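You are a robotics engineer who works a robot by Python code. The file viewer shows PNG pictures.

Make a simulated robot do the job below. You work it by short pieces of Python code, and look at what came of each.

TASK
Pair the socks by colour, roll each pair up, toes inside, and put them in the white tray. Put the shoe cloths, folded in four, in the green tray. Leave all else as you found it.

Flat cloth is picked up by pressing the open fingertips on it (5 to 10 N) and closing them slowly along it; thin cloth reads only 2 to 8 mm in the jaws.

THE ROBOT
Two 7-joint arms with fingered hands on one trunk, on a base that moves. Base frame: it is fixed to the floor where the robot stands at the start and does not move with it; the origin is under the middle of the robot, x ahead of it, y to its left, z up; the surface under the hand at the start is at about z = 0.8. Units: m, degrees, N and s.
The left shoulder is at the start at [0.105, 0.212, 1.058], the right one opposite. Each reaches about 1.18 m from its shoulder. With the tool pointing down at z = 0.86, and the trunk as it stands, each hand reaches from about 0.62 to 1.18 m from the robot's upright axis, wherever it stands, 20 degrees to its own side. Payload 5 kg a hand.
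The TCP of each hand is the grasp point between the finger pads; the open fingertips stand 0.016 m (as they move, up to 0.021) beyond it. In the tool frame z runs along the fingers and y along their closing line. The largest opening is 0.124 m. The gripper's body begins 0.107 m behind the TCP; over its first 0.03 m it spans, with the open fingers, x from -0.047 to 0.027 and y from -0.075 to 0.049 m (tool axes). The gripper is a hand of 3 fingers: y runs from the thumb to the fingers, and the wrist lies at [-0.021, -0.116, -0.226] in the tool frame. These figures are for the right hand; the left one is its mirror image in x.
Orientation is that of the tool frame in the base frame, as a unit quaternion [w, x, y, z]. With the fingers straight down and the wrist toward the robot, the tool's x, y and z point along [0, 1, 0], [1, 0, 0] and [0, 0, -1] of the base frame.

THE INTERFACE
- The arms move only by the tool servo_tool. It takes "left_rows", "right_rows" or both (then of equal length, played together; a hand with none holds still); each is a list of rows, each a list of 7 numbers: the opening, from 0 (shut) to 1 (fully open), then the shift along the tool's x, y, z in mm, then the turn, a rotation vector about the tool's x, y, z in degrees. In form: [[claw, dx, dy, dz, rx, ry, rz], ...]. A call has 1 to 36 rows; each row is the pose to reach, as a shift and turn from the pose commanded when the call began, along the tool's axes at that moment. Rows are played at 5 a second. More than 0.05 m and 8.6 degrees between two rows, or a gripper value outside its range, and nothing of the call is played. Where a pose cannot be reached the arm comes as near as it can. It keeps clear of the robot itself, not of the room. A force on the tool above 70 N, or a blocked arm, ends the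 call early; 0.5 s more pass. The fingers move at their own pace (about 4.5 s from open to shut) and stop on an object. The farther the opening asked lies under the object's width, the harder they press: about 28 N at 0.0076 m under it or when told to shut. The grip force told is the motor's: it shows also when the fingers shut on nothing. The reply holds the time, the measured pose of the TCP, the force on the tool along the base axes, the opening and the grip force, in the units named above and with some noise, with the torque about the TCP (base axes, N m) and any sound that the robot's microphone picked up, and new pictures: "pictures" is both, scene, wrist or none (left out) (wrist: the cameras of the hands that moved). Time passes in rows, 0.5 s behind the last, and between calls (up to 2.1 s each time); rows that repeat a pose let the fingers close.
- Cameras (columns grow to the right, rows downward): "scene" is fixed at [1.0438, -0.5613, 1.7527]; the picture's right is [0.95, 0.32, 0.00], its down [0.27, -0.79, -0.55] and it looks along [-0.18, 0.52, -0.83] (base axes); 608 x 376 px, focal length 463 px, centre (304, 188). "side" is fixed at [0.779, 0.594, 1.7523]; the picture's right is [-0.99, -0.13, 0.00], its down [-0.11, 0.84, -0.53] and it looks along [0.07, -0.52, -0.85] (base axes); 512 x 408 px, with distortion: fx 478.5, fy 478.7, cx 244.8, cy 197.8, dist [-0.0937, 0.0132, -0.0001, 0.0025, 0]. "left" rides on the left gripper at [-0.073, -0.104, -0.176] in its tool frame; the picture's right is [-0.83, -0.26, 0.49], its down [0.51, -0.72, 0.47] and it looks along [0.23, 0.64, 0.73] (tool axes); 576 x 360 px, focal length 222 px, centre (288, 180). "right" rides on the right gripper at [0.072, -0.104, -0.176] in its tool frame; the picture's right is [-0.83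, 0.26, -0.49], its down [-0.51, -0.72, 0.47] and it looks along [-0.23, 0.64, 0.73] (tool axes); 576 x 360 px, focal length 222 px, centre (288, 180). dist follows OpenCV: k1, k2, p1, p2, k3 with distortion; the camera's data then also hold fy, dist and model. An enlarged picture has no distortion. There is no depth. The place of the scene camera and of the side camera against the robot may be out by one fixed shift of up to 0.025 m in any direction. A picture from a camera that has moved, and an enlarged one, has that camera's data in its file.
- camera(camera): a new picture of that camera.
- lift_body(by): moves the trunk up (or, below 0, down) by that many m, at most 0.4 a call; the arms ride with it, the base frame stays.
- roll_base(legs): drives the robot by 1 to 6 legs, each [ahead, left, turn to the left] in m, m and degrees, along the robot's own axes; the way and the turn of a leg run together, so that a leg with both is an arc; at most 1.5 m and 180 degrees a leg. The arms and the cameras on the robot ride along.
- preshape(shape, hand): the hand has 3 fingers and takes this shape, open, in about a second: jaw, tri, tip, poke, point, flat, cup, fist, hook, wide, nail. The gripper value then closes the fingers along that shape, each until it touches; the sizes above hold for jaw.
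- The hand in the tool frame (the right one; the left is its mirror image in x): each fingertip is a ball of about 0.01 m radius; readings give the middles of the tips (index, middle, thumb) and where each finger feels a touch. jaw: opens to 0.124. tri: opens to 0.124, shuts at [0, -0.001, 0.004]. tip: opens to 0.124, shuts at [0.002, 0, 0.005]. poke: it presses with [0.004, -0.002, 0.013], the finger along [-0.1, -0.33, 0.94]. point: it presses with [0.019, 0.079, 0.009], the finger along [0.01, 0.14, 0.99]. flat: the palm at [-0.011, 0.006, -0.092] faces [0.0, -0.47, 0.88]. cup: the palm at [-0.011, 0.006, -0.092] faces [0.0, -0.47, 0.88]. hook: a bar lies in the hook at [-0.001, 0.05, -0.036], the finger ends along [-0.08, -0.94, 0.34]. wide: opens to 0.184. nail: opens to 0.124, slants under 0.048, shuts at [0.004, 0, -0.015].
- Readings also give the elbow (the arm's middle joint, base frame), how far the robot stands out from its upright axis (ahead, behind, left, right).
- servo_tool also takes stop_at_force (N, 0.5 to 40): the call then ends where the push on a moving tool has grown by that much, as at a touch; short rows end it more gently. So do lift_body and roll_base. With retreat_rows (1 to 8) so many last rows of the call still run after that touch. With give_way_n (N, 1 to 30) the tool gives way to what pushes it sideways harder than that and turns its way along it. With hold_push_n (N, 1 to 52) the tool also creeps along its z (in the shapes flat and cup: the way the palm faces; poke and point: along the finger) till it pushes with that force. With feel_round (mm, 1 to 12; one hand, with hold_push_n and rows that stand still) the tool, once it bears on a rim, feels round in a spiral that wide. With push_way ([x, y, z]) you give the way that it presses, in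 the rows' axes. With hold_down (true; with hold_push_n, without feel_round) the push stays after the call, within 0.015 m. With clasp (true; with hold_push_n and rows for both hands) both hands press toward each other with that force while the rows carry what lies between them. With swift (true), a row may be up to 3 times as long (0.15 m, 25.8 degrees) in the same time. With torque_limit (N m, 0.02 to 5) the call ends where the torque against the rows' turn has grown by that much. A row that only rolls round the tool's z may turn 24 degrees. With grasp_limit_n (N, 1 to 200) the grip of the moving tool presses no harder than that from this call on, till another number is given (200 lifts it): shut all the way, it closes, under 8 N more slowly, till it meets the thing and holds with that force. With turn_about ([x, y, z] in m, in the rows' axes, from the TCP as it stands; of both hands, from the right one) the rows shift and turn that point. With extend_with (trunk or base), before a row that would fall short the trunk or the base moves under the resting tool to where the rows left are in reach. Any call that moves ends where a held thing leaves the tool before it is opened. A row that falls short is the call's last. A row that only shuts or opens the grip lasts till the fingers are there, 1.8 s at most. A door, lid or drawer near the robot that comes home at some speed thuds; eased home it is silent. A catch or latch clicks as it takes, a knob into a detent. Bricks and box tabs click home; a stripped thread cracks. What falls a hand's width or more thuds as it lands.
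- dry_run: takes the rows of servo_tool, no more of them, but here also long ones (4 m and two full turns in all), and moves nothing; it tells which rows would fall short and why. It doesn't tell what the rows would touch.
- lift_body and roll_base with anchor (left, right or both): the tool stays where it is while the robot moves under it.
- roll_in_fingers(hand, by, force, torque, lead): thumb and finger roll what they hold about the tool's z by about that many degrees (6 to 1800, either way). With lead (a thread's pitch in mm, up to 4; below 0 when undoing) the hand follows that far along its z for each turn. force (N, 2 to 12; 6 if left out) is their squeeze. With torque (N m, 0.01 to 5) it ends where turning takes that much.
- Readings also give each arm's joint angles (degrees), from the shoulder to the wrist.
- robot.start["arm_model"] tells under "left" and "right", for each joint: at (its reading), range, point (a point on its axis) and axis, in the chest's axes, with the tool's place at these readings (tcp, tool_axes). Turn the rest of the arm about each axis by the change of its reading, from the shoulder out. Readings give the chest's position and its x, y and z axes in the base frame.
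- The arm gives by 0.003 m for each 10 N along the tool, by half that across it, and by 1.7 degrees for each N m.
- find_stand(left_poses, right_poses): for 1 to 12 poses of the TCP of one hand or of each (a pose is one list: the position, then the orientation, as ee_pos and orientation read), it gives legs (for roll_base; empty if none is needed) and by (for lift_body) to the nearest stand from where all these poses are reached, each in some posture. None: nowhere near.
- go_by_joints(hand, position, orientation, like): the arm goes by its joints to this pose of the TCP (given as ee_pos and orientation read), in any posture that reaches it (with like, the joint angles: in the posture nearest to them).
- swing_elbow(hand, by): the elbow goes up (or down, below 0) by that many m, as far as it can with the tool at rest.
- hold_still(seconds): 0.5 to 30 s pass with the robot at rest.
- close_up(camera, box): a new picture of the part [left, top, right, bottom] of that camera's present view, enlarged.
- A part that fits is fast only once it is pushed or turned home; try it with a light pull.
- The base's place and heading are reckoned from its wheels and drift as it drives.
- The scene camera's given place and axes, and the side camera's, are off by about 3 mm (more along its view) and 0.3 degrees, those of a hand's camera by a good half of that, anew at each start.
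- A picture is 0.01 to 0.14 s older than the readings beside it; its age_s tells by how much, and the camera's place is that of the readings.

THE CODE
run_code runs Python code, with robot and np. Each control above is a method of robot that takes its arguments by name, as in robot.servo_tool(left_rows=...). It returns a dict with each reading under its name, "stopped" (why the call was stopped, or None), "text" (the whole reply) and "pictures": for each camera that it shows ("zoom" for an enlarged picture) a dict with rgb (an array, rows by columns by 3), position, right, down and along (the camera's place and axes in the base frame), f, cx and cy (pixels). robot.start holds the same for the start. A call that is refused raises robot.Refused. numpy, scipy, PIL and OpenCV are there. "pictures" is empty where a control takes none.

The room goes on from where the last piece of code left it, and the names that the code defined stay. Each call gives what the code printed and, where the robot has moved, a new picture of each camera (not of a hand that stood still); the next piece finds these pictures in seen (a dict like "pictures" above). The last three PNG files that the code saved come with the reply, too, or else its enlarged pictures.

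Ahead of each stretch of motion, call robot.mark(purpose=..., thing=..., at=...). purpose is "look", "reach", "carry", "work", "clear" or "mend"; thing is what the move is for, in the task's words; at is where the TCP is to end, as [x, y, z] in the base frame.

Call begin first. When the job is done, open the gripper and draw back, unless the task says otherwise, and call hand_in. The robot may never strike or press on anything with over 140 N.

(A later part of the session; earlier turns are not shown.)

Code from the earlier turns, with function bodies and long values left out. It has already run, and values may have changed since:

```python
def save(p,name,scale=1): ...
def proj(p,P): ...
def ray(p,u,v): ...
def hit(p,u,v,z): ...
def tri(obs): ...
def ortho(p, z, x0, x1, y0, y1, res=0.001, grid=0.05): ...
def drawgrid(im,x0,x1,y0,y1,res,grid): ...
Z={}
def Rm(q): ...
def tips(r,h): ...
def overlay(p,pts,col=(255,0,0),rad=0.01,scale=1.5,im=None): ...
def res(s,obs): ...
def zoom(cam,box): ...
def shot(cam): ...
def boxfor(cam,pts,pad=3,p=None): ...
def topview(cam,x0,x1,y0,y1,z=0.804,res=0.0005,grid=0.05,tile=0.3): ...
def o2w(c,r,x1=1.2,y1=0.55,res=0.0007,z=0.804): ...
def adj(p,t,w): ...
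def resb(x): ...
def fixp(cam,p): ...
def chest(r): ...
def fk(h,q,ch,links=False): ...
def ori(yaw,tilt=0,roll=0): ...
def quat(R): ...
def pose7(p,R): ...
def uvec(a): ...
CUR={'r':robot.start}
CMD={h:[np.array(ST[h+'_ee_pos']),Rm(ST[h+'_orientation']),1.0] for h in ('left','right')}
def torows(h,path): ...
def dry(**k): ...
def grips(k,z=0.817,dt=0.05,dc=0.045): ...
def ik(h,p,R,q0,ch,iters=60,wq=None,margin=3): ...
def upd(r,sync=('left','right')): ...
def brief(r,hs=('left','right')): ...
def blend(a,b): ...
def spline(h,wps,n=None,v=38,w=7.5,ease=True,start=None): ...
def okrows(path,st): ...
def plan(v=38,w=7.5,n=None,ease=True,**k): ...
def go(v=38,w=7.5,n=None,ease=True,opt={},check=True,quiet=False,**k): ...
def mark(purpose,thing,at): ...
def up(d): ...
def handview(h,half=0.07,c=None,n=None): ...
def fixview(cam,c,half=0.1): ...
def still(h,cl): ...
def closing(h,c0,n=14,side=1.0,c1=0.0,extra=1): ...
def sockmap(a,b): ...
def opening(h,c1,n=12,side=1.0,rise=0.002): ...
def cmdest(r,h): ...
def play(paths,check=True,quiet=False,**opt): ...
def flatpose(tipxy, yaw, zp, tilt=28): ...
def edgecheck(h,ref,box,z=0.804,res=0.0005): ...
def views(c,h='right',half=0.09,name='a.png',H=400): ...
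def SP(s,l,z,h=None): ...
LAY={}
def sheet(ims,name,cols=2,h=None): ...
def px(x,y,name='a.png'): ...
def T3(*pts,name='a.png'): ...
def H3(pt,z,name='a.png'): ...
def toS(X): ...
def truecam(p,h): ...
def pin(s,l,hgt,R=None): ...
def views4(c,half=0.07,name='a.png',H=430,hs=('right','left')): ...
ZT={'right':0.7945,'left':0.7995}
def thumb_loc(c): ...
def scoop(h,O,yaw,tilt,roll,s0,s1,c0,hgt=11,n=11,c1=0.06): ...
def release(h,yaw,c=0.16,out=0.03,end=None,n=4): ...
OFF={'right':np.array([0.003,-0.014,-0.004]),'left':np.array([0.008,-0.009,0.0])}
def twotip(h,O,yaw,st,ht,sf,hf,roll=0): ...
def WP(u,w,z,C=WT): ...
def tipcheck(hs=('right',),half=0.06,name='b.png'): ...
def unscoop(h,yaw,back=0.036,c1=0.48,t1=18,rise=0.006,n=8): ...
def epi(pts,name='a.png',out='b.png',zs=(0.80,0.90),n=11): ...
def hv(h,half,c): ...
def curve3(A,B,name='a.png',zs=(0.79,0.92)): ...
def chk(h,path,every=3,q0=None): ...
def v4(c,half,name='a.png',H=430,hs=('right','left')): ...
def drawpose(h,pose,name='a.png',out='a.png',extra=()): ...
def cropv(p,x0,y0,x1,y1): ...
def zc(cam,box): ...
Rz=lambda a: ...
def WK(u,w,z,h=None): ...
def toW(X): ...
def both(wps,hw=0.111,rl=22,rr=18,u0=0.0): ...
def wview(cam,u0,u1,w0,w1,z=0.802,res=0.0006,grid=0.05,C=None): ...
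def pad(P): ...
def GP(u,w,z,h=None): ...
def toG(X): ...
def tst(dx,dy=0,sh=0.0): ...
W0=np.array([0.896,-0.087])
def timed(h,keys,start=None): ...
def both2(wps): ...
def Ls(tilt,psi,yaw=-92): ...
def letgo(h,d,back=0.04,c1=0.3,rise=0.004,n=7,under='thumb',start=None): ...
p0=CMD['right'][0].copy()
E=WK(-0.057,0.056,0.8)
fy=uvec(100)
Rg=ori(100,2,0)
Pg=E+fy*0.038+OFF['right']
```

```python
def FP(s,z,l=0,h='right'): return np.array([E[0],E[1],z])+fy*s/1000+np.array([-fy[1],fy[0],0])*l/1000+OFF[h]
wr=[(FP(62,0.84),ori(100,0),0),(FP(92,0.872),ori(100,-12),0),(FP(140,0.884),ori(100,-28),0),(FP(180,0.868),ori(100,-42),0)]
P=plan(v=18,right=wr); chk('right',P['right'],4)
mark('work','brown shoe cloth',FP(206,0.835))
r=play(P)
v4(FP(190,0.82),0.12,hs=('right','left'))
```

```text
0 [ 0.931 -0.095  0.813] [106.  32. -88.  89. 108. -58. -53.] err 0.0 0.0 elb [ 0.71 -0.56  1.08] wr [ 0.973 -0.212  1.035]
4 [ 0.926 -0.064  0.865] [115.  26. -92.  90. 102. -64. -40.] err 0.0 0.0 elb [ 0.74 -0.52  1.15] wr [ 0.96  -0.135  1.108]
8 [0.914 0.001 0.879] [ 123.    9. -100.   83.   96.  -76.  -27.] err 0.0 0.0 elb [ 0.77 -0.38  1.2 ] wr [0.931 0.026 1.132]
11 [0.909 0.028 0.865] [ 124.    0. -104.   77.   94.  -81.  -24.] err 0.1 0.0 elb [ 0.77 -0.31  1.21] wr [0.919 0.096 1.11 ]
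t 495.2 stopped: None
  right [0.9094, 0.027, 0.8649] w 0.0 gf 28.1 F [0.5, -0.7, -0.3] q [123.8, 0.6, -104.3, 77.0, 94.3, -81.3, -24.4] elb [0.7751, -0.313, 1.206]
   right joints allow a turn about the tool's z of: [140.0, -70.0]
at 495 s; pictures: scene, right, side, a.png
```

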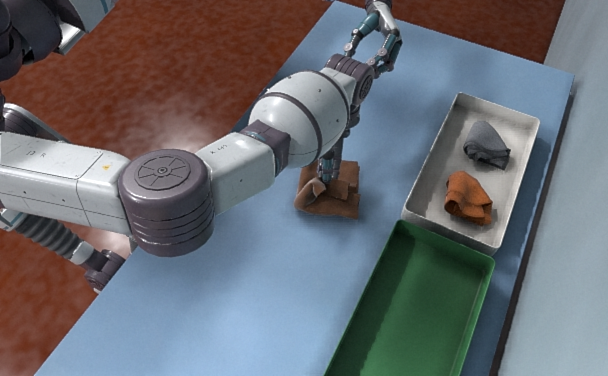

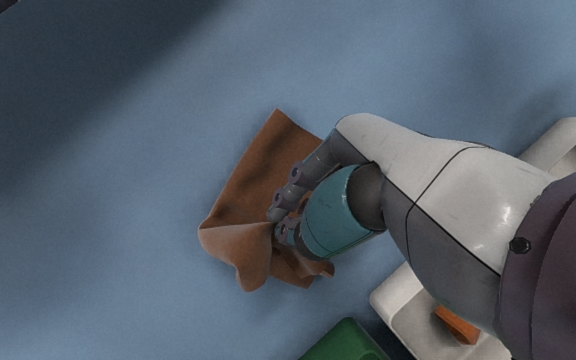

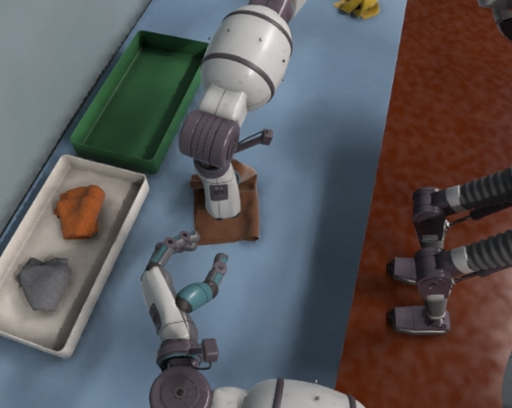

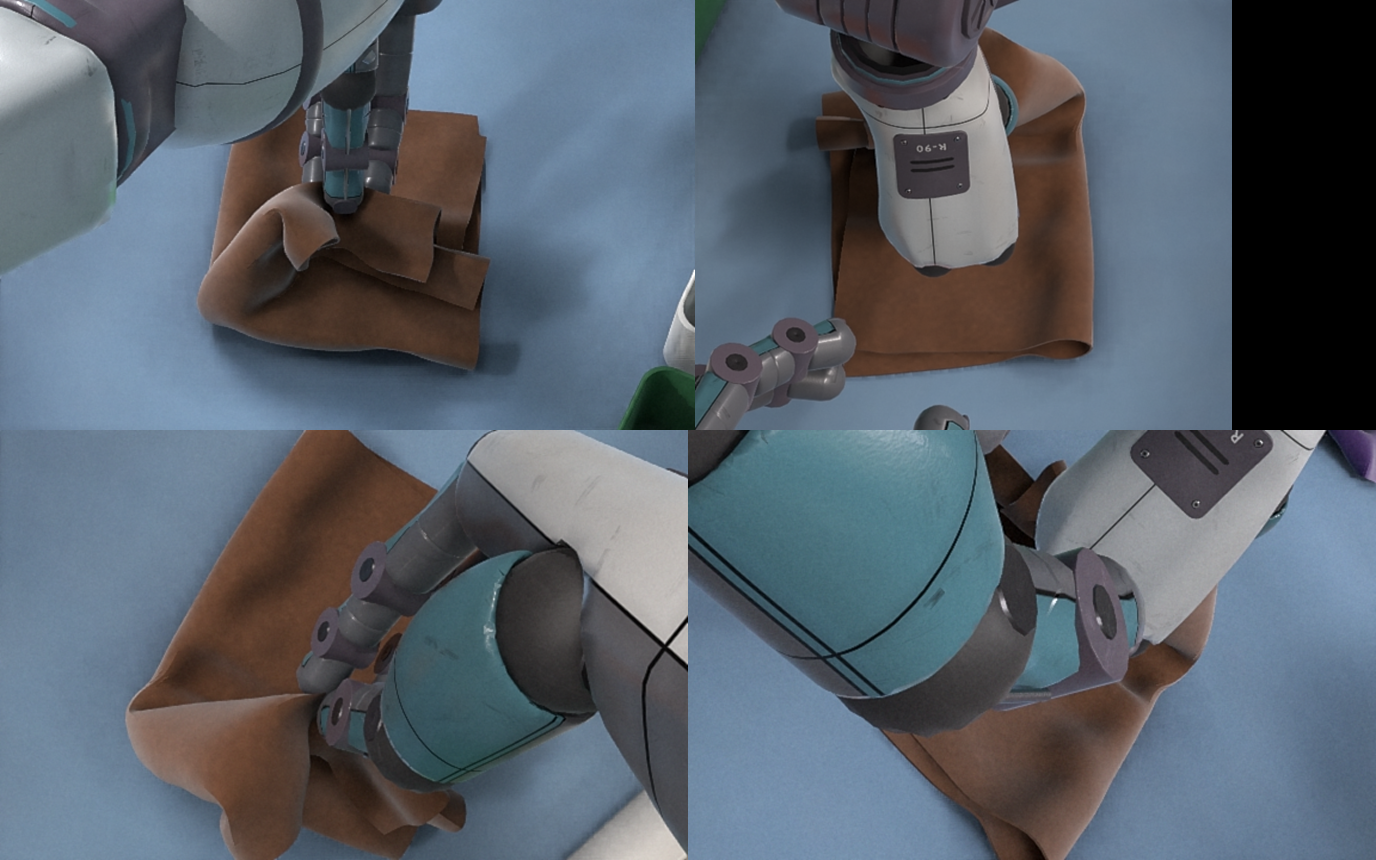

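```python
c=FP(200,0.83)-OFF['right']
V=v4(c,0.16,hs=('right',))
a=wview('scene',-0.12,0.30,-0.14,0.20,res=0.0007); b=wview('side',-0.12,0.30,-0.14,0.20,res=0.0007)
save(np.hstack([a,b]),'b.png')
save(shot('scene')['rgb'],'c.png')
print(E,fy)
```

```text
[ 0.942607 -0.151884  0.8     ] [-0.17364818  0.98480775  0.        ]
at 495 s; pictures: a.png, b.png, c.png
```

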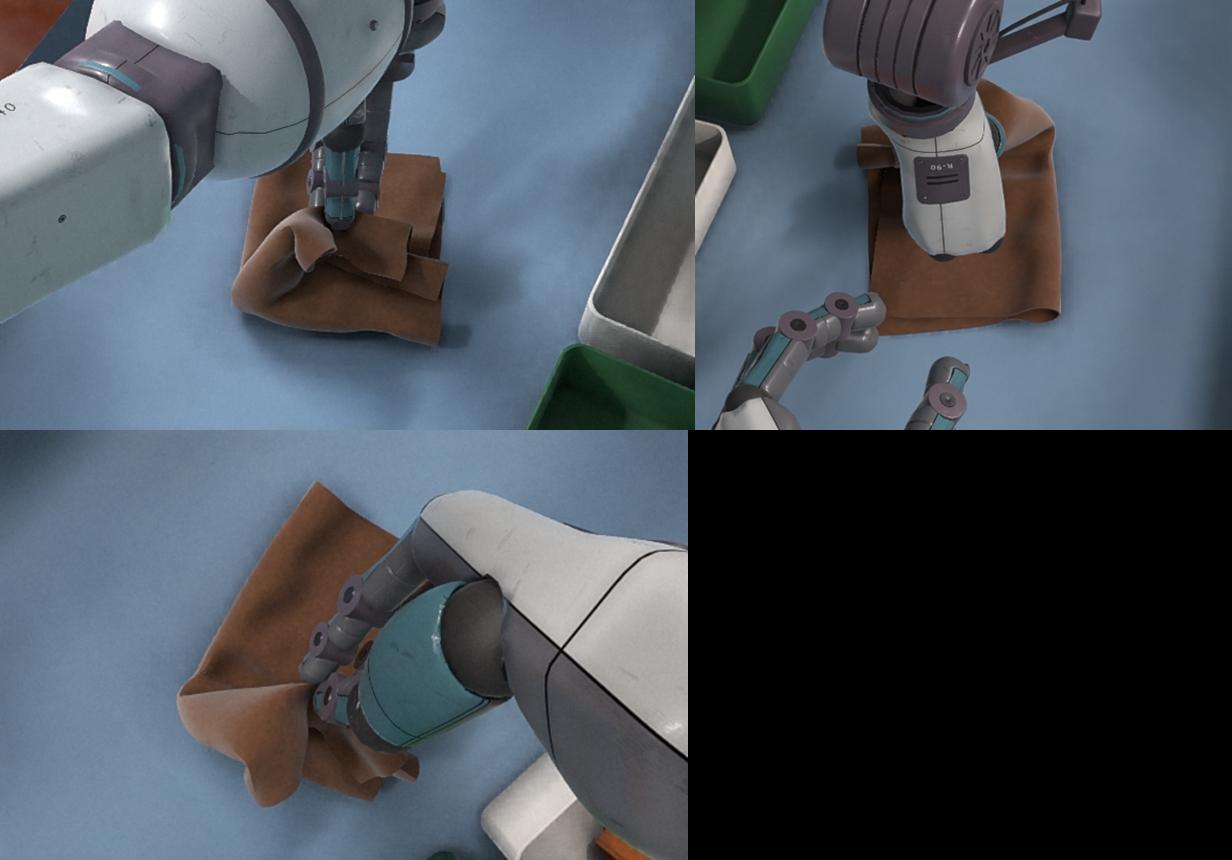

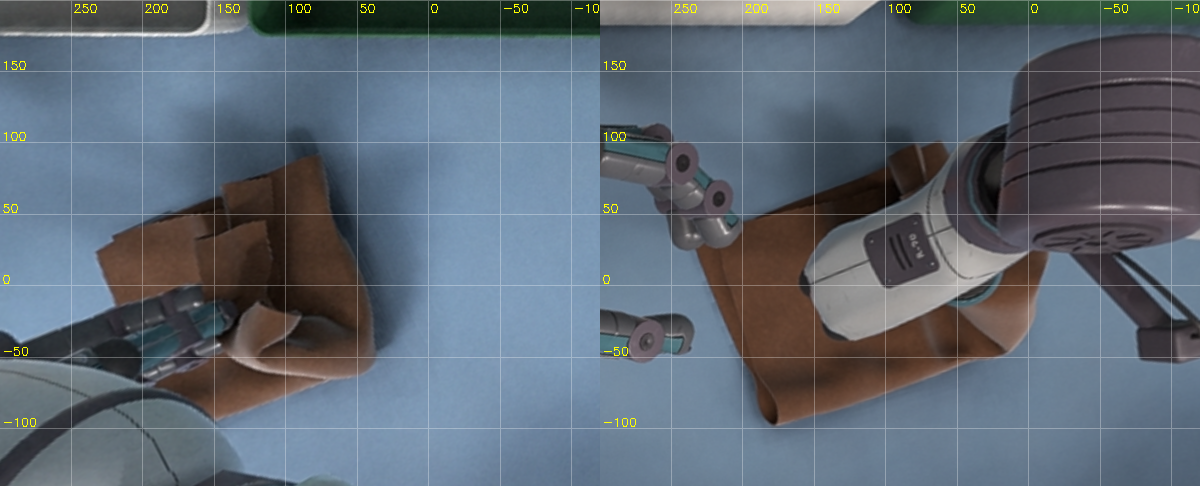

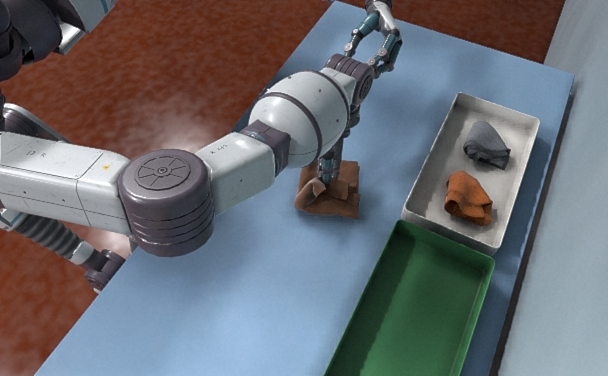

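```python
mark('work','brown shoe cloth',FP(208,0.836))
go(v=14,right=[(FP(198,0.853),ori(100,-46),0),(FP(208,0.836),ori(100,-50),0)])
c=FP(200,0.82)-OFF['right']
V=v4(c,0.13,hs=('right','left'))
a=wview('scene',-0.02,0.30,-0.14,0.14,res=0.0005); b=wview('side',-0.02,0.30,-0.14,0.14,res=0.0005)
save(np.hstack([a,b]),'b.png')
```

```text
t 497.1 stopped: None
  right [0.9045, 0.0567, 0.8328] w 0.0 gf 27.9 F [0.3, -0.5, -0.5] q [116.4, -6.3, -100.4, 68.9, 84.3, -90.9, -23.7] elb [0.766, -0.2551, 1.1501]
   right joints allow a turn about the tool's z of: [120.0, -40.0]
at 497 s; pictures: scene, right, side, a.png, b.png
```

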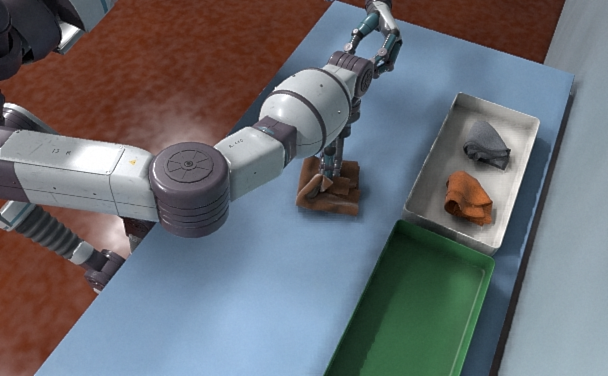

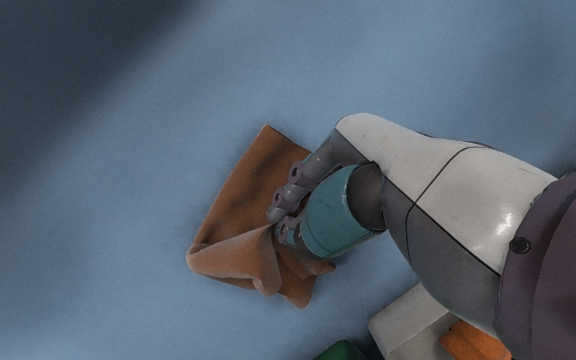

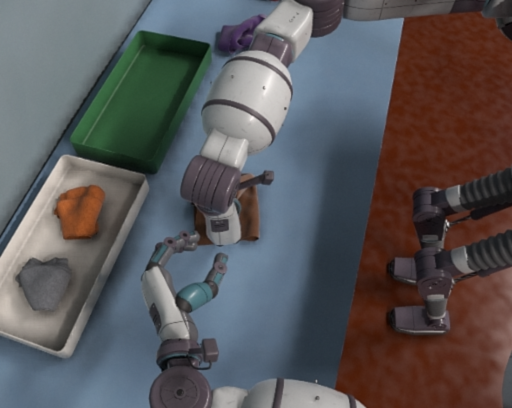

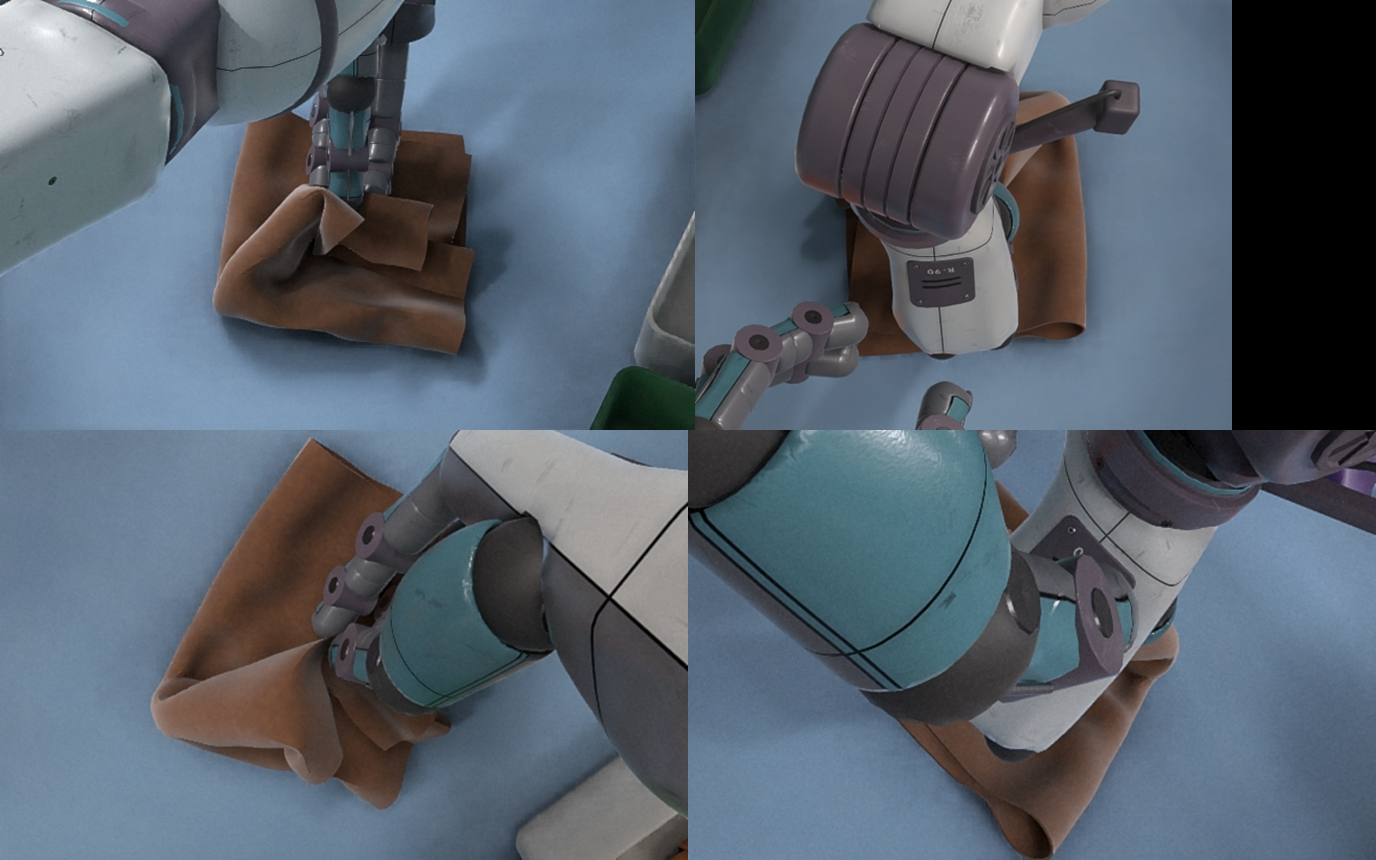

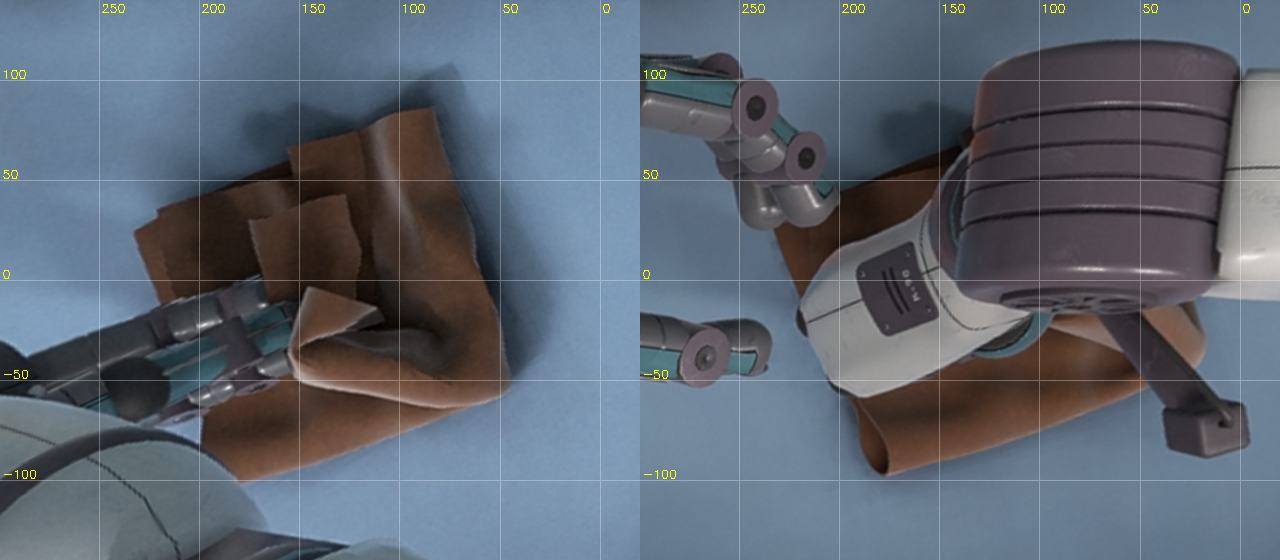

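```python
mark('clear','brown shoe cloth',FP(270,0.85))
pa=letgo('right',fy,back=0.065,c1=0.3,rise=0.004,n=9,under='fingers')
print([ (np.round(p,3).tolist(),round(c,2)) for p,R,c in pa])
play({'right':pa})
c=FP(210,0.82)-OFF['right']
V=v4(c,0.13,hs=('right',))
a=wview('scene',-0.02,0.30,-0.14,0.14,res=0.0005); b=wview('side',-0.02,0.30,-0.14,0.14,res=0.0005)
save(np.hstack([a,b]),'b.png')
```

```text
[([0.905, 0.055, 0.834], np.float64(0.05)), ([0.905, 0.055, 0.836], np.float64(0.08)), ([0.904, 0.059, 0.838], np.float64(0.11)), ([0.903, 0.066, 0.84], np.float64(0.14)), ([0.902, 0.073, 0.842], np.float64(0.18)), ([0.9, 0.081, 0.844], np.float64(0.21)), ([0.899, 0.09, 0.846], np.float64(0.24)), ([0.897, 0.1, 0.848], np.float64(0.27)), ([0.895, 0.11, 0.85], np.float64(0.3))]
t 499.8 stopped: None
  right [0.895, 0.1102, 0.8503] w 0.0363 gf 0.2 F [0.1, -0.5, -0.4] q [106.5, -12.5, -84.0, 62.3, 67.8, -103.0, -26.8] elb [0.743, -0.2051, 1.083]
   right joints allow a turn about the tool's z of: [110.0, 0.0]
at 500 s; pictures: scene, right, side, a.png, b.png
```

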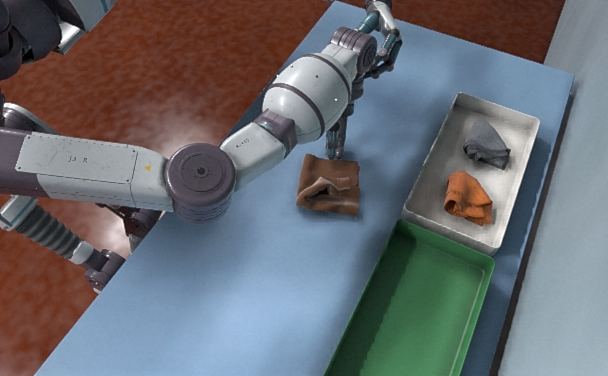

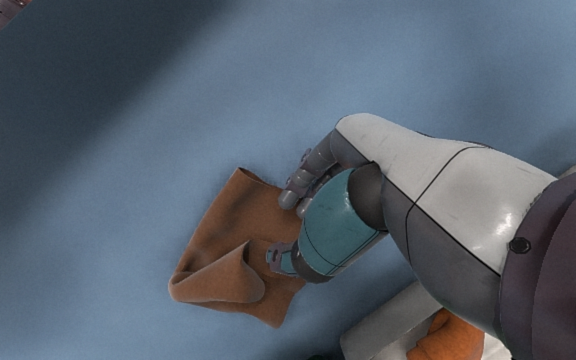

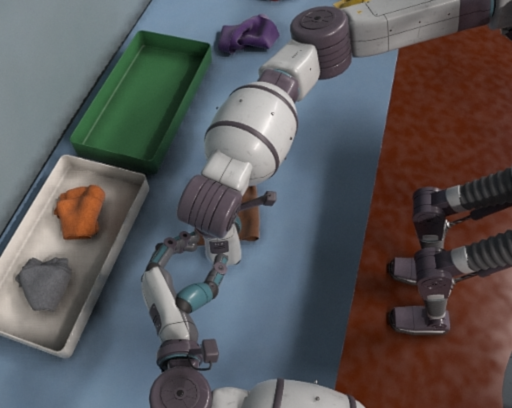

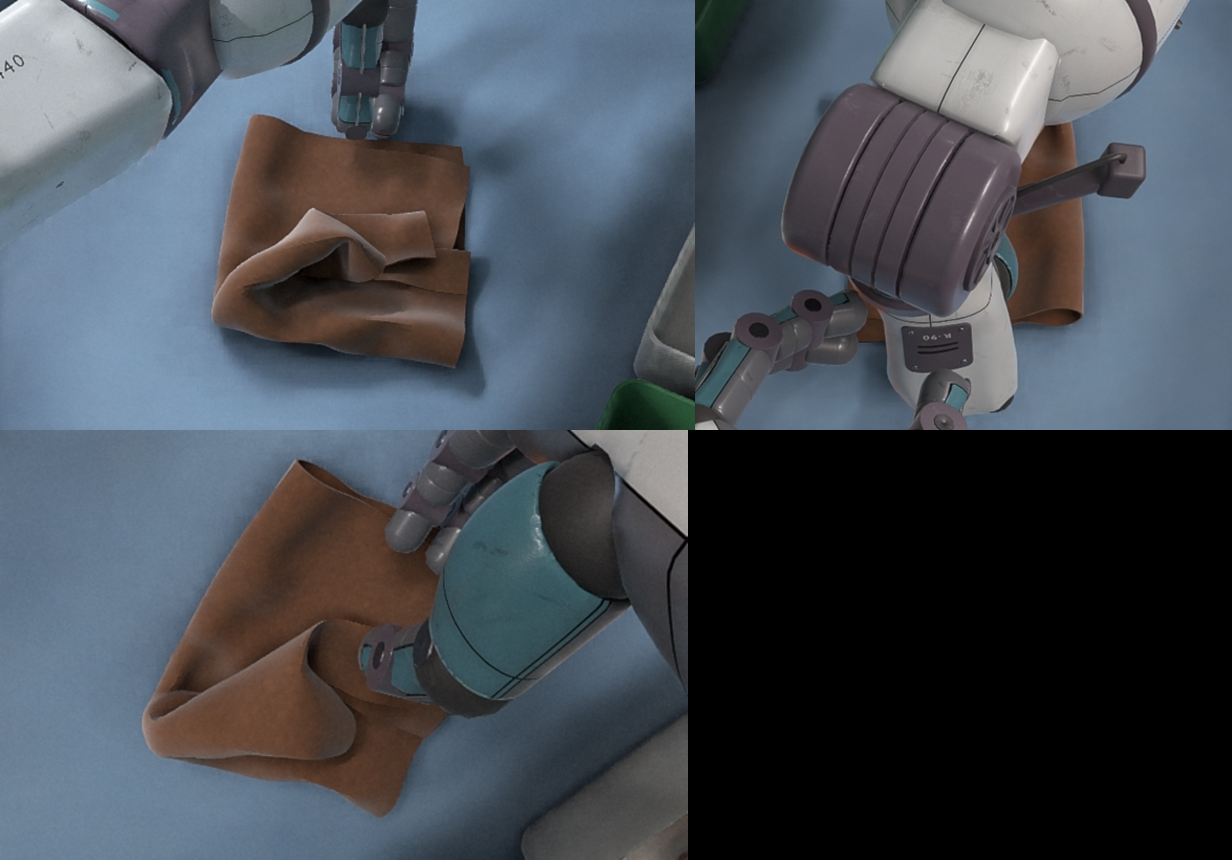

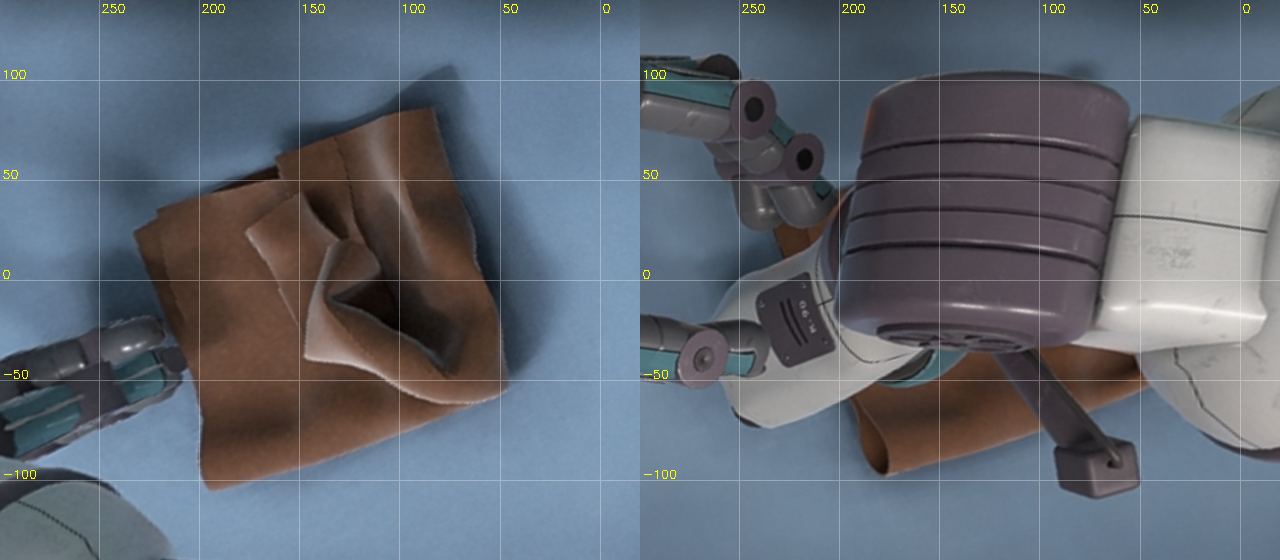

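```python
r=CUR['r']; print(r['left_contact_force'], tips(r,'left'), tips(r,'right'))
c=WK(0.12,0.0,0.825)
A=fixview('scene',c,0.085); B=hv('right',0.085,c)
try: C=hv('left',0.09,c)
except Exception as e: C=None; print(e)
Z['m_s']=A; Z['m_r']=B
save(A['rgb'],'a.png'); save(B['rgb'],'b.png')
if C: save(C['rgb'],'c.png')
print(A['rgb'].shape,B['rgb'].shape)
```

```text
[-0.1, -1.4, -0.9] [[0.9211438  0.24328174 1.02906121]
 [0.92664238 0.24904954 1.00726079]
 [0.87165527 0.26932915 1.01598805]] [[0.88444441 0.12231345 0.82619556]
 [0.90915063 0.12674481 0.82534967]
 [0.89878231 0.08872344 0.86997896]]
(376, 608, 3) (360, 576, 3)
at 500 s; pictures: a.png, b.png, c.png
```

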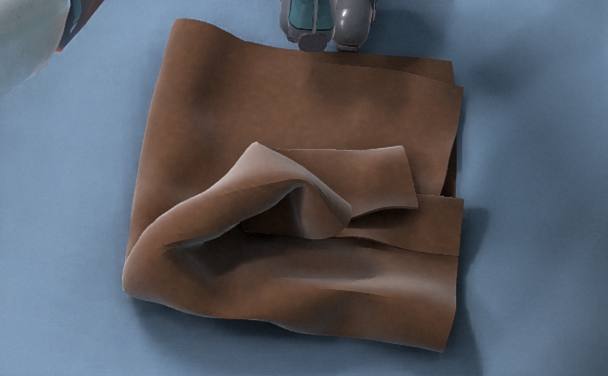

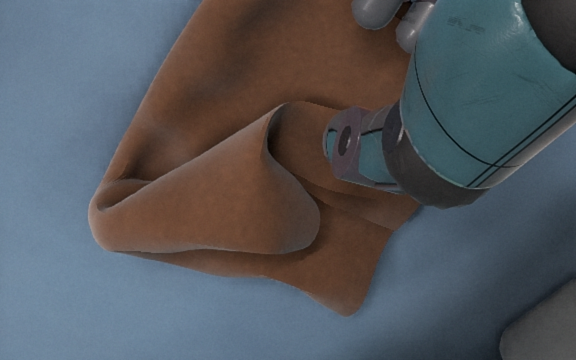

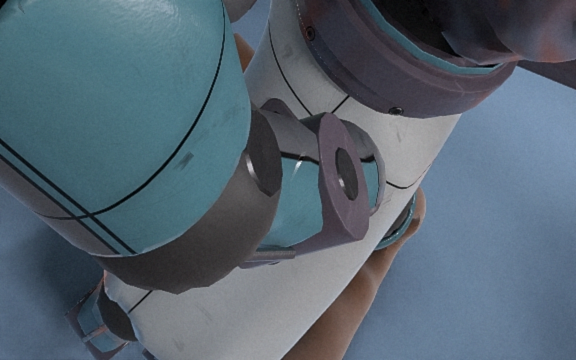

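```python
sheet([A,B],'a.png',h=520)
k=520/376; k2=520/360; x0=LAY['a.png'][1][1]
S=lambda x,y:(x*k,y*k); Rr=lambda x,y:(x0+x*k2,y*k2)
epi([S(256,143),S(350,210),S(320,238),S(403,147),S(418,207),S(462,199),S(459,255),S(124,285)][:6],zs=(0.80,0.88),n=9)
```

```text
at 500 s; pictures: a.png, b.png
```

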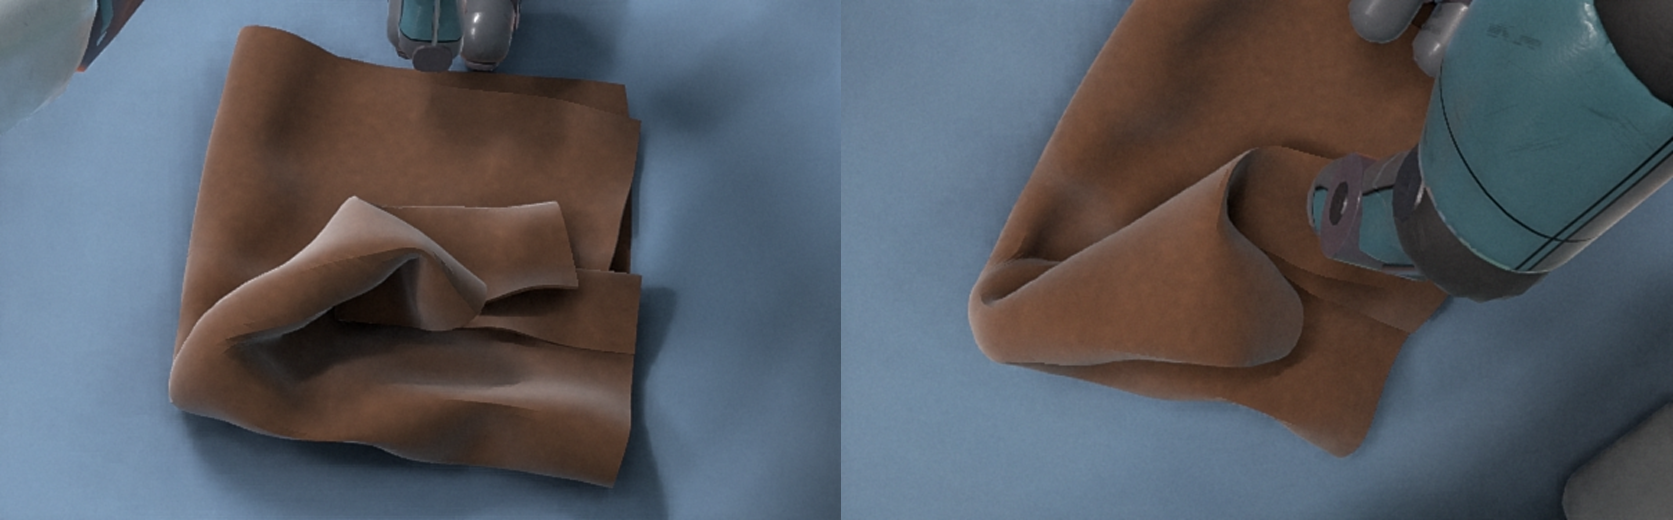

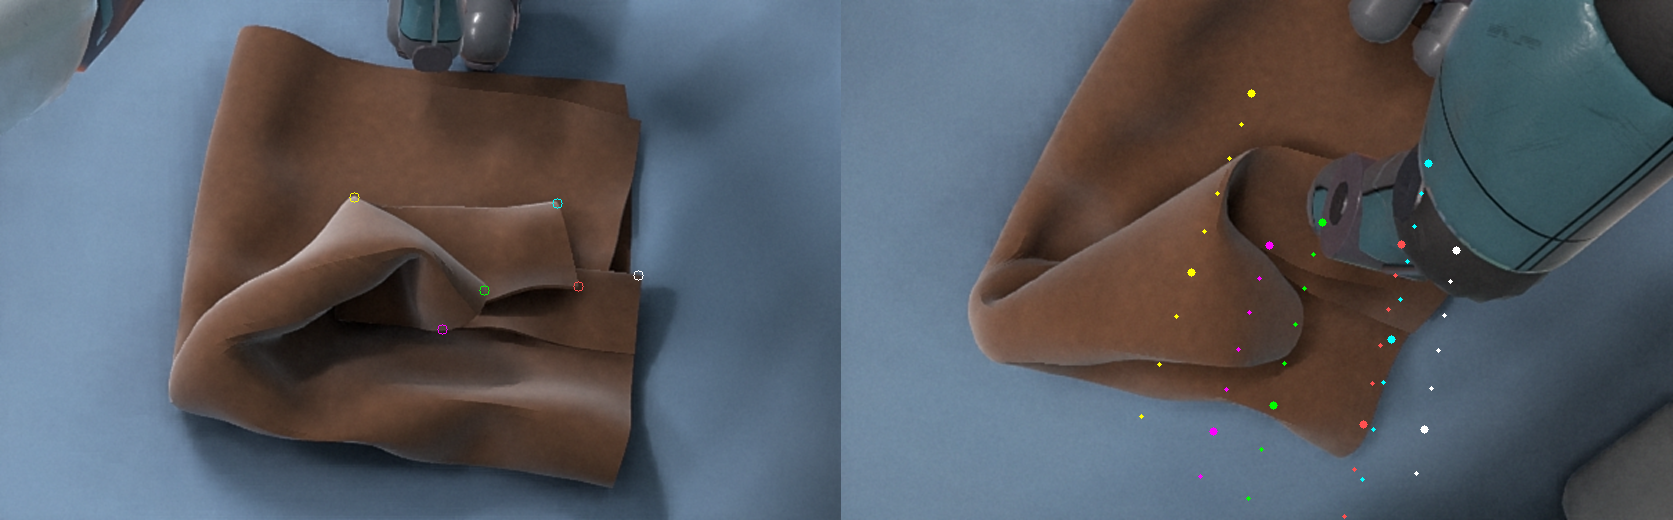

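```python
r=CUR['r']; print(r['right_fingertips'], r['left_fingertips']); print([k for k in r.keys()])
def caps(h,pose,elb=None):
    p,R,c=pose; sx=1 if h=='right' else -1; g=0.0105+0.062*c
    L=[((0,-g,0.004),(0,-0.6*g-0.025,-0.045),0.013),((0,-0.6*g-0.025,-0.045),(-0.003,-0.043,-0.11),0.024),
       ((0.008,g,0.005),(0.014,0.7*g+0.03,-0.05),0.012),((0.014,0.7*g+0.03,-0.05),(0.014,0.03,-0.105),0.016),
       ((-0.016,g,0.005),(-0.02,0.7*g+0.03,-0.05),0.012),((-0.02,0.7*g+0.03,-0.05),(-0.02,0.03,-0.105),0.016),
       ((-0.008,0.005,-0.12),(-0.015,-0.06,-0.175),0.04),((-0.015,-0.06,-0.175),(-0.021,-0.116,-0.226),0.052),
       ((0.0,-0.09,-0.19),(0.072,-0.104,-0.176),0.022)]
    out=[(p-OFF[h]+R@(np.array(a)*[sx,1,1]),p-OFF[h]+R@(np.array(b)*[sx,1,1]),rr) for a,b,rr in L]
    if elb is not None: out.append((out[7][1],np.array(elb),0.068))
    return out
def segd(a,b,c,d):
    t=np.linspace(0,1,12)[:,None]; P=a+(b-a)*t; v=d-c; s=np.clip((P-c)@v/(v@v),0,1)[:,None]; return np.linalg.norm(P-(c+v*s),axis=1).min()
def clear2(pl,pr,el=None,er=None):
    A=caps('left',pl,el); B=caps('right',pr,er)
    return min((round(segd(a[0],a[1],b[0],b[1])-a[2]-b[2],3),i,j) for i,a in enumerate(A) for j,b in enumerate(B))
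def chk2(paths,every=2,q0=None):
    r=CUR['r']; ch=chest(r); q=q0 or {h:np.array(r[h+'_joint angles']) for h in ('left','right')}; q=dict(q)
    n=len(next(iter(paths.values())))
    for i in range(n):
        P={};El={};er={}
        for h in q:
            P[h]=paths[h][i] if h in paths else CMD[h]
            q[h],ep,ea,L=ik(h,P[h][0],P[h][1],q[h],ch); El[h]=L[3]; er[h]=(round(ep*1000),round(ea),int(q[h][3]))
        if i%every==0 or i==n-1: print(i,clear2(P['left'],P['right'],El['left'],El['right']),er)
    print({h:q[h].round() for h in q}); return q
print(clear2(CMD['left'],CMD['right']))
a=wview('scene',0.13,0.27,-0.13,0.07,res=0.00025,grid=0.02); b=wview('right',0.13,0.27,-0.13,0.07,res=0.00025,grid=0.02);d=wview('side',0.13,0.27,-0.13,0.07,res=0.00025,grid=0.02)
save(np.hstack([a,b,d]),'b.png')
```

```text
[[0.0083, 0.0273, 0.005], [-0.0168, 0.028, 0.0055], [0.0, -0.0291, 0.004]] [[-0.0086, 0.0278, 0.0041], [0.0146, 0.0284, 0.0045], [-0.0001, -0.029, 0.0041]]
['stopped', 'text', 'time_s', 'left_ee_pos', 'left_orientation', 'left_contact_force', 'left_ft_torque', 'left_width', 'left_gripper_force', 'left_shape', 'left_fingertips', 'left_joint angles', 'left_elbow', 'right_ee_pos', 'right_orientation', 'right_contact_force', 'right_ft_torque', 'right_width', 'right_gripper_force', 'right_shape', 'right_fingertips', 'right_joint angles', 'right_elbow', "right joints allow a turn about the tool's z of", 'trunk travel left (down, up)', 'robot x, y, heading', 'stands out', 'chest position', 'chest axes', 'pictures']
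(np.float64(-0.025), 2, 7)
at 500 s; pictures: b.png
```

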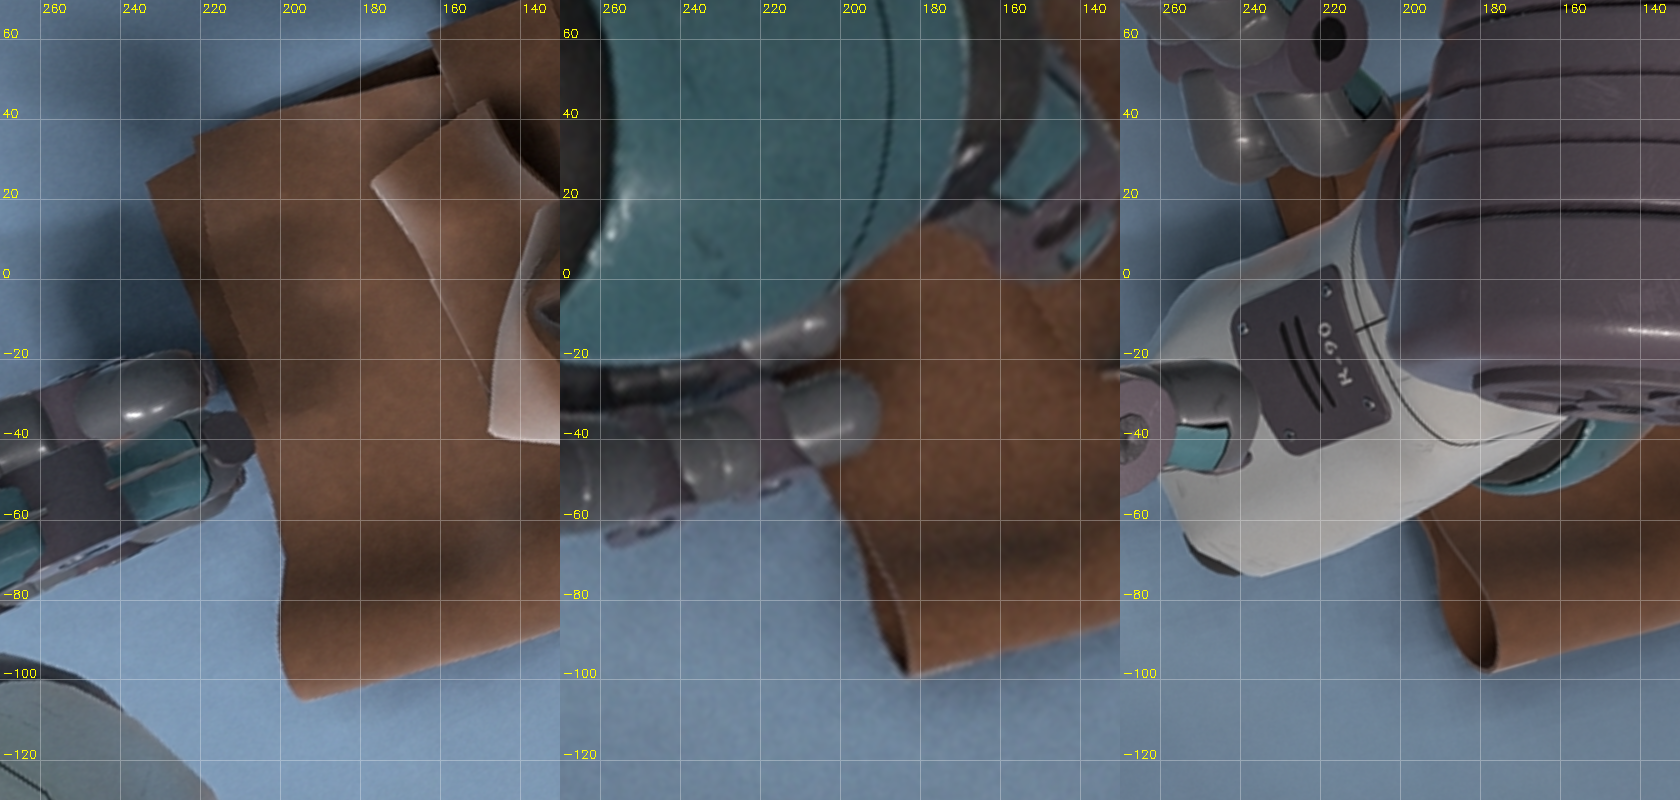

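```python
nf=np.array([fy[1],-fy[0],0])
def SP(s,l,z,h): return np.array([W0[0],W0[1],0])+fy*s/1000+nf*l/1000+OFF[h]*[1,1,0]+up(ZT[h]+z/1000)
PR=(SP(192.5,79,40,'right'),ori(100,-1),0.3); PL=(SP(186,-11,45,'left'),ori(-80,3),0.33)
pr=timed('right',[(4,SP(200,55,70,'right'),ori(100,-24),0.3),(9,SP(192.5,79,55,'right'),ori(100,-3),0.3),(16,*PR)])
pl=timed('left',[(4,np.array([0.88,0.27,1.01]),ori(-40,5,-54),0.31),(10,SP(235,-18,110,'left'),ori(-70,3,-16),0.33),(16,*PL)])
chk2({'left':pl,'right':pr})
print(dry(left=pl,right=pr))
```

```text
0 (np.float64(-0.017), 2, 7) {'left': (0, 0, 81), 'right': (0, 0, 65)}
2 (np.float64(0.01), 2, 6) {'left': (0, 0, 80), 'right': (0, 0, 69)}
4 (np.float64(0.018), 2, 6) {'left': (0, 0, 83), 'right': (0, 0, 72)}
6 (np.float64(-0.001), 5, 6) {'left': (0, 0, 92), 'right': (0, 0, 72)}
8 (np.float64(-0.005), 5, 6) {'left': (0, 0, 101), 'right': (0, 0, 73)}
10 (np.float64(0.006), 5, 6) {'left': (0, 0, 106), 'right': (0, 0, 73)}
12 (np.float64(0.001), 6, 6) {'left': (0, 0, 107), 'right': (0, 0, 73)}
14 (np.float64(0.005), 6, 6) {'left': (0, 0, 109), 'right': (0, 0, 73)}
15 (np.float64(0.01), 6, 6) {'left': (0, 0, 110), 'right': (0, 0, 73)}
{'left': array([ 74.,  62., -47., 110.,  98., -67., -45.]), 'right': array([ 93.,   4., -63.,  74.,  79., -76., -41.])}
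every row is in reach
left fingertips at the last pose, as now bent (base frame): [[0.845, 0.078, 0.841], [0.868, 0.082, 0.841], [0.843, 0.135, 0.839]]
right fingertips at the last pose, as now bent (base frame): [[0.926, 0.145, 0.829], [0.95, 0.149, 0.829], [0.944, 0.09, 0.831]]
at 500 s; pictures: scene, side
```

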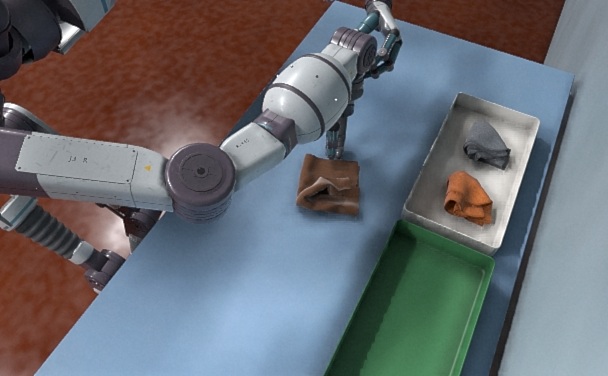

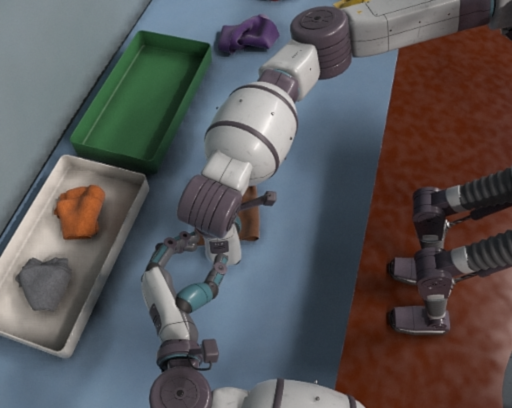

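```python
print(ori(0,0,20)@np.array([0,0,-1.0]))
PR=(SP(192.5,79,40,'right'),ori(100,-1,2),0.3); PL=(SP(186,-11,45,'left'),ori(-80,3,4),0.33)
pr=timed('right',[(4,SP(200,60,70,'right'),ori(100,-24,1),0.3),(9,SP(192.5,79,55,'right'),ori(100,-3,2),0.3),(17,*PR)])
pl=timed('left',[(4,np.array([0.875,0.275,1.01]),ori(-38,5,-48),0.31),(11,SP(250,-28,115,'left'),ori(-68,3,-6),0.33),(17,*PL)])
chk2({'left':pl,'right':pr},every=1)
print(dry(left=pl,right=pr))
```

```text
[ 0.         -0.34202014  0.93969262]
0 (np.float64(-0.018), 2, 7) {'left': (0, 0, 82), 'right': (0, 0, 65)}
1 (np.float64(-0.003), 2, 7) {'left': (0, 0, 82), 'right': (0, 0, 66)}
2 (np.float64(0.014), 2, 6) {'left': (0, 0, 83), 'right': (0, 0, 68)}
3 (np.float64(0.024), 2, 6) {'left': (0, 0, 85), 'right': (0, 0, 69)}
4 (np.float64(0.029), 2, 6) {'left': (0, 0, 88), 'right': (0, 0, 70)}
5 (np.float64(0.032), 4, 6) {'left': (0, 0, 91), 'right': (0, 0, 70)}
6 (np.float64(0.029), 5, 6) {'left': (0, 0, 96), 'right': (0, 0, 70)}
7 (np.float64(0.021), 5, 6) {'left': (0, 0, 101), 'right': (0, 0, 71)}
8 (np.float64(0.019), 5, 6) {'left': (0, 0, 105), 'right': (0, 0, 71)}
9 (np.float64(0.02), 5, 6) {'left': (0, 0, 109), 'right': (0, 0, 71)}
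10 (np.float64(0.029), 5, 6) {'left': (0, 0, 113), 'right': (0, 0, 71)}
11 (np.float64(0.032), 5, 6) {'left': (0, 0, 113), 'right': (0, 0, 71)}
12 (np.float64(0.033), 5, 6) {'left': (0, 0, 113), 'right': (0, 0, 71)}
13 (np.float64(0.026), 6, 6) {'left': (0, 0, 113), 'right': (0, 0, 71)}
14 (np.float64(0.022), 6, 6) {'left': (0, 0, 112), 'right': (0, 0, 71)}
15 (np.float64(0.021), 6, 6) {'left': (0, 0, 112), 'right': (0, 0, 71)}
16 (np.float64(0.023), 6, 6) {'left': (0, 0, 112), 'right': (0, 0, 71)}
{'left': array([ 73.,  63., -48., 113.,  95., -63., -45.]), 'right': array([ 93.,   3., -62.,  72.,  80., -77., -42.])}
every row is in reach
left fingertips at the last pose, as now bent (base frame): [[0.846, 0.078, 0.841], [0.868, 0.082, 0.842], [0.844, 0.135, 0.839]]
right fingertips at the last pose, as now bent (base frame): [[0.926, 0.145, 0.829], [0.949, 0.149, 0.828], [0.944, 0.09, 0.831]]
at 500 s; pictures: scene, side
```

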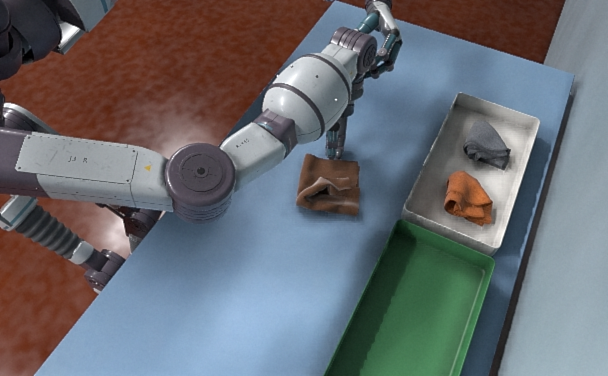

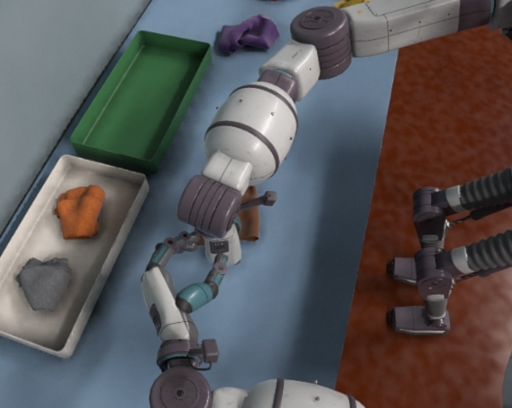

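```python
mark('mend','brown shoe cloth',PR[0])
play({'left':pl,'right':pr},check=False)
c=SP(190,35,8,'right')-OFF['right']
V=[fixview('scene',c,0.1),fixview('side',c,0.1),hv('right',0.08,c),hv('left',0.08,c)]
sheet(V,'a.png',h=480)
gr=(SP(192.5,79,16,'right'),PR[1],0.3); gl=(SP(186,-11,16,'left'),PL[1],0.33)
drawpose('right',gr,extra=[('left',gl)])
tipcheck(('right','left'),0.05)
```

```text
t 503.6 stopped: None
  left [0.8489, 0.1064, 0.8448] w 0.04 gf 0.0 F [0.3, -0.5, 0.4] q [72.8, 62.9, -46.9, 112.6, 95.1, -63.5, -44.9] elb [0.4771, 0.4942, 1.0279]
  right [0.9386, 0.119, 0.8344] w 0.0363 gf 0.0 F [0.0, -0.5, 0.2] q [100.8, 6.2, -75.3, 71.7, 91.9, -68.0, -41.3] elb [0.75, -0.3599, 1.037]
   left joints allow a turn about the tool's z of: [90.0, -170.0] | right joints allow a turn about the tool's z of: [80.0, -80.0]
at 504 s; pictures: scene, right, left, side, a.png, b.png
```

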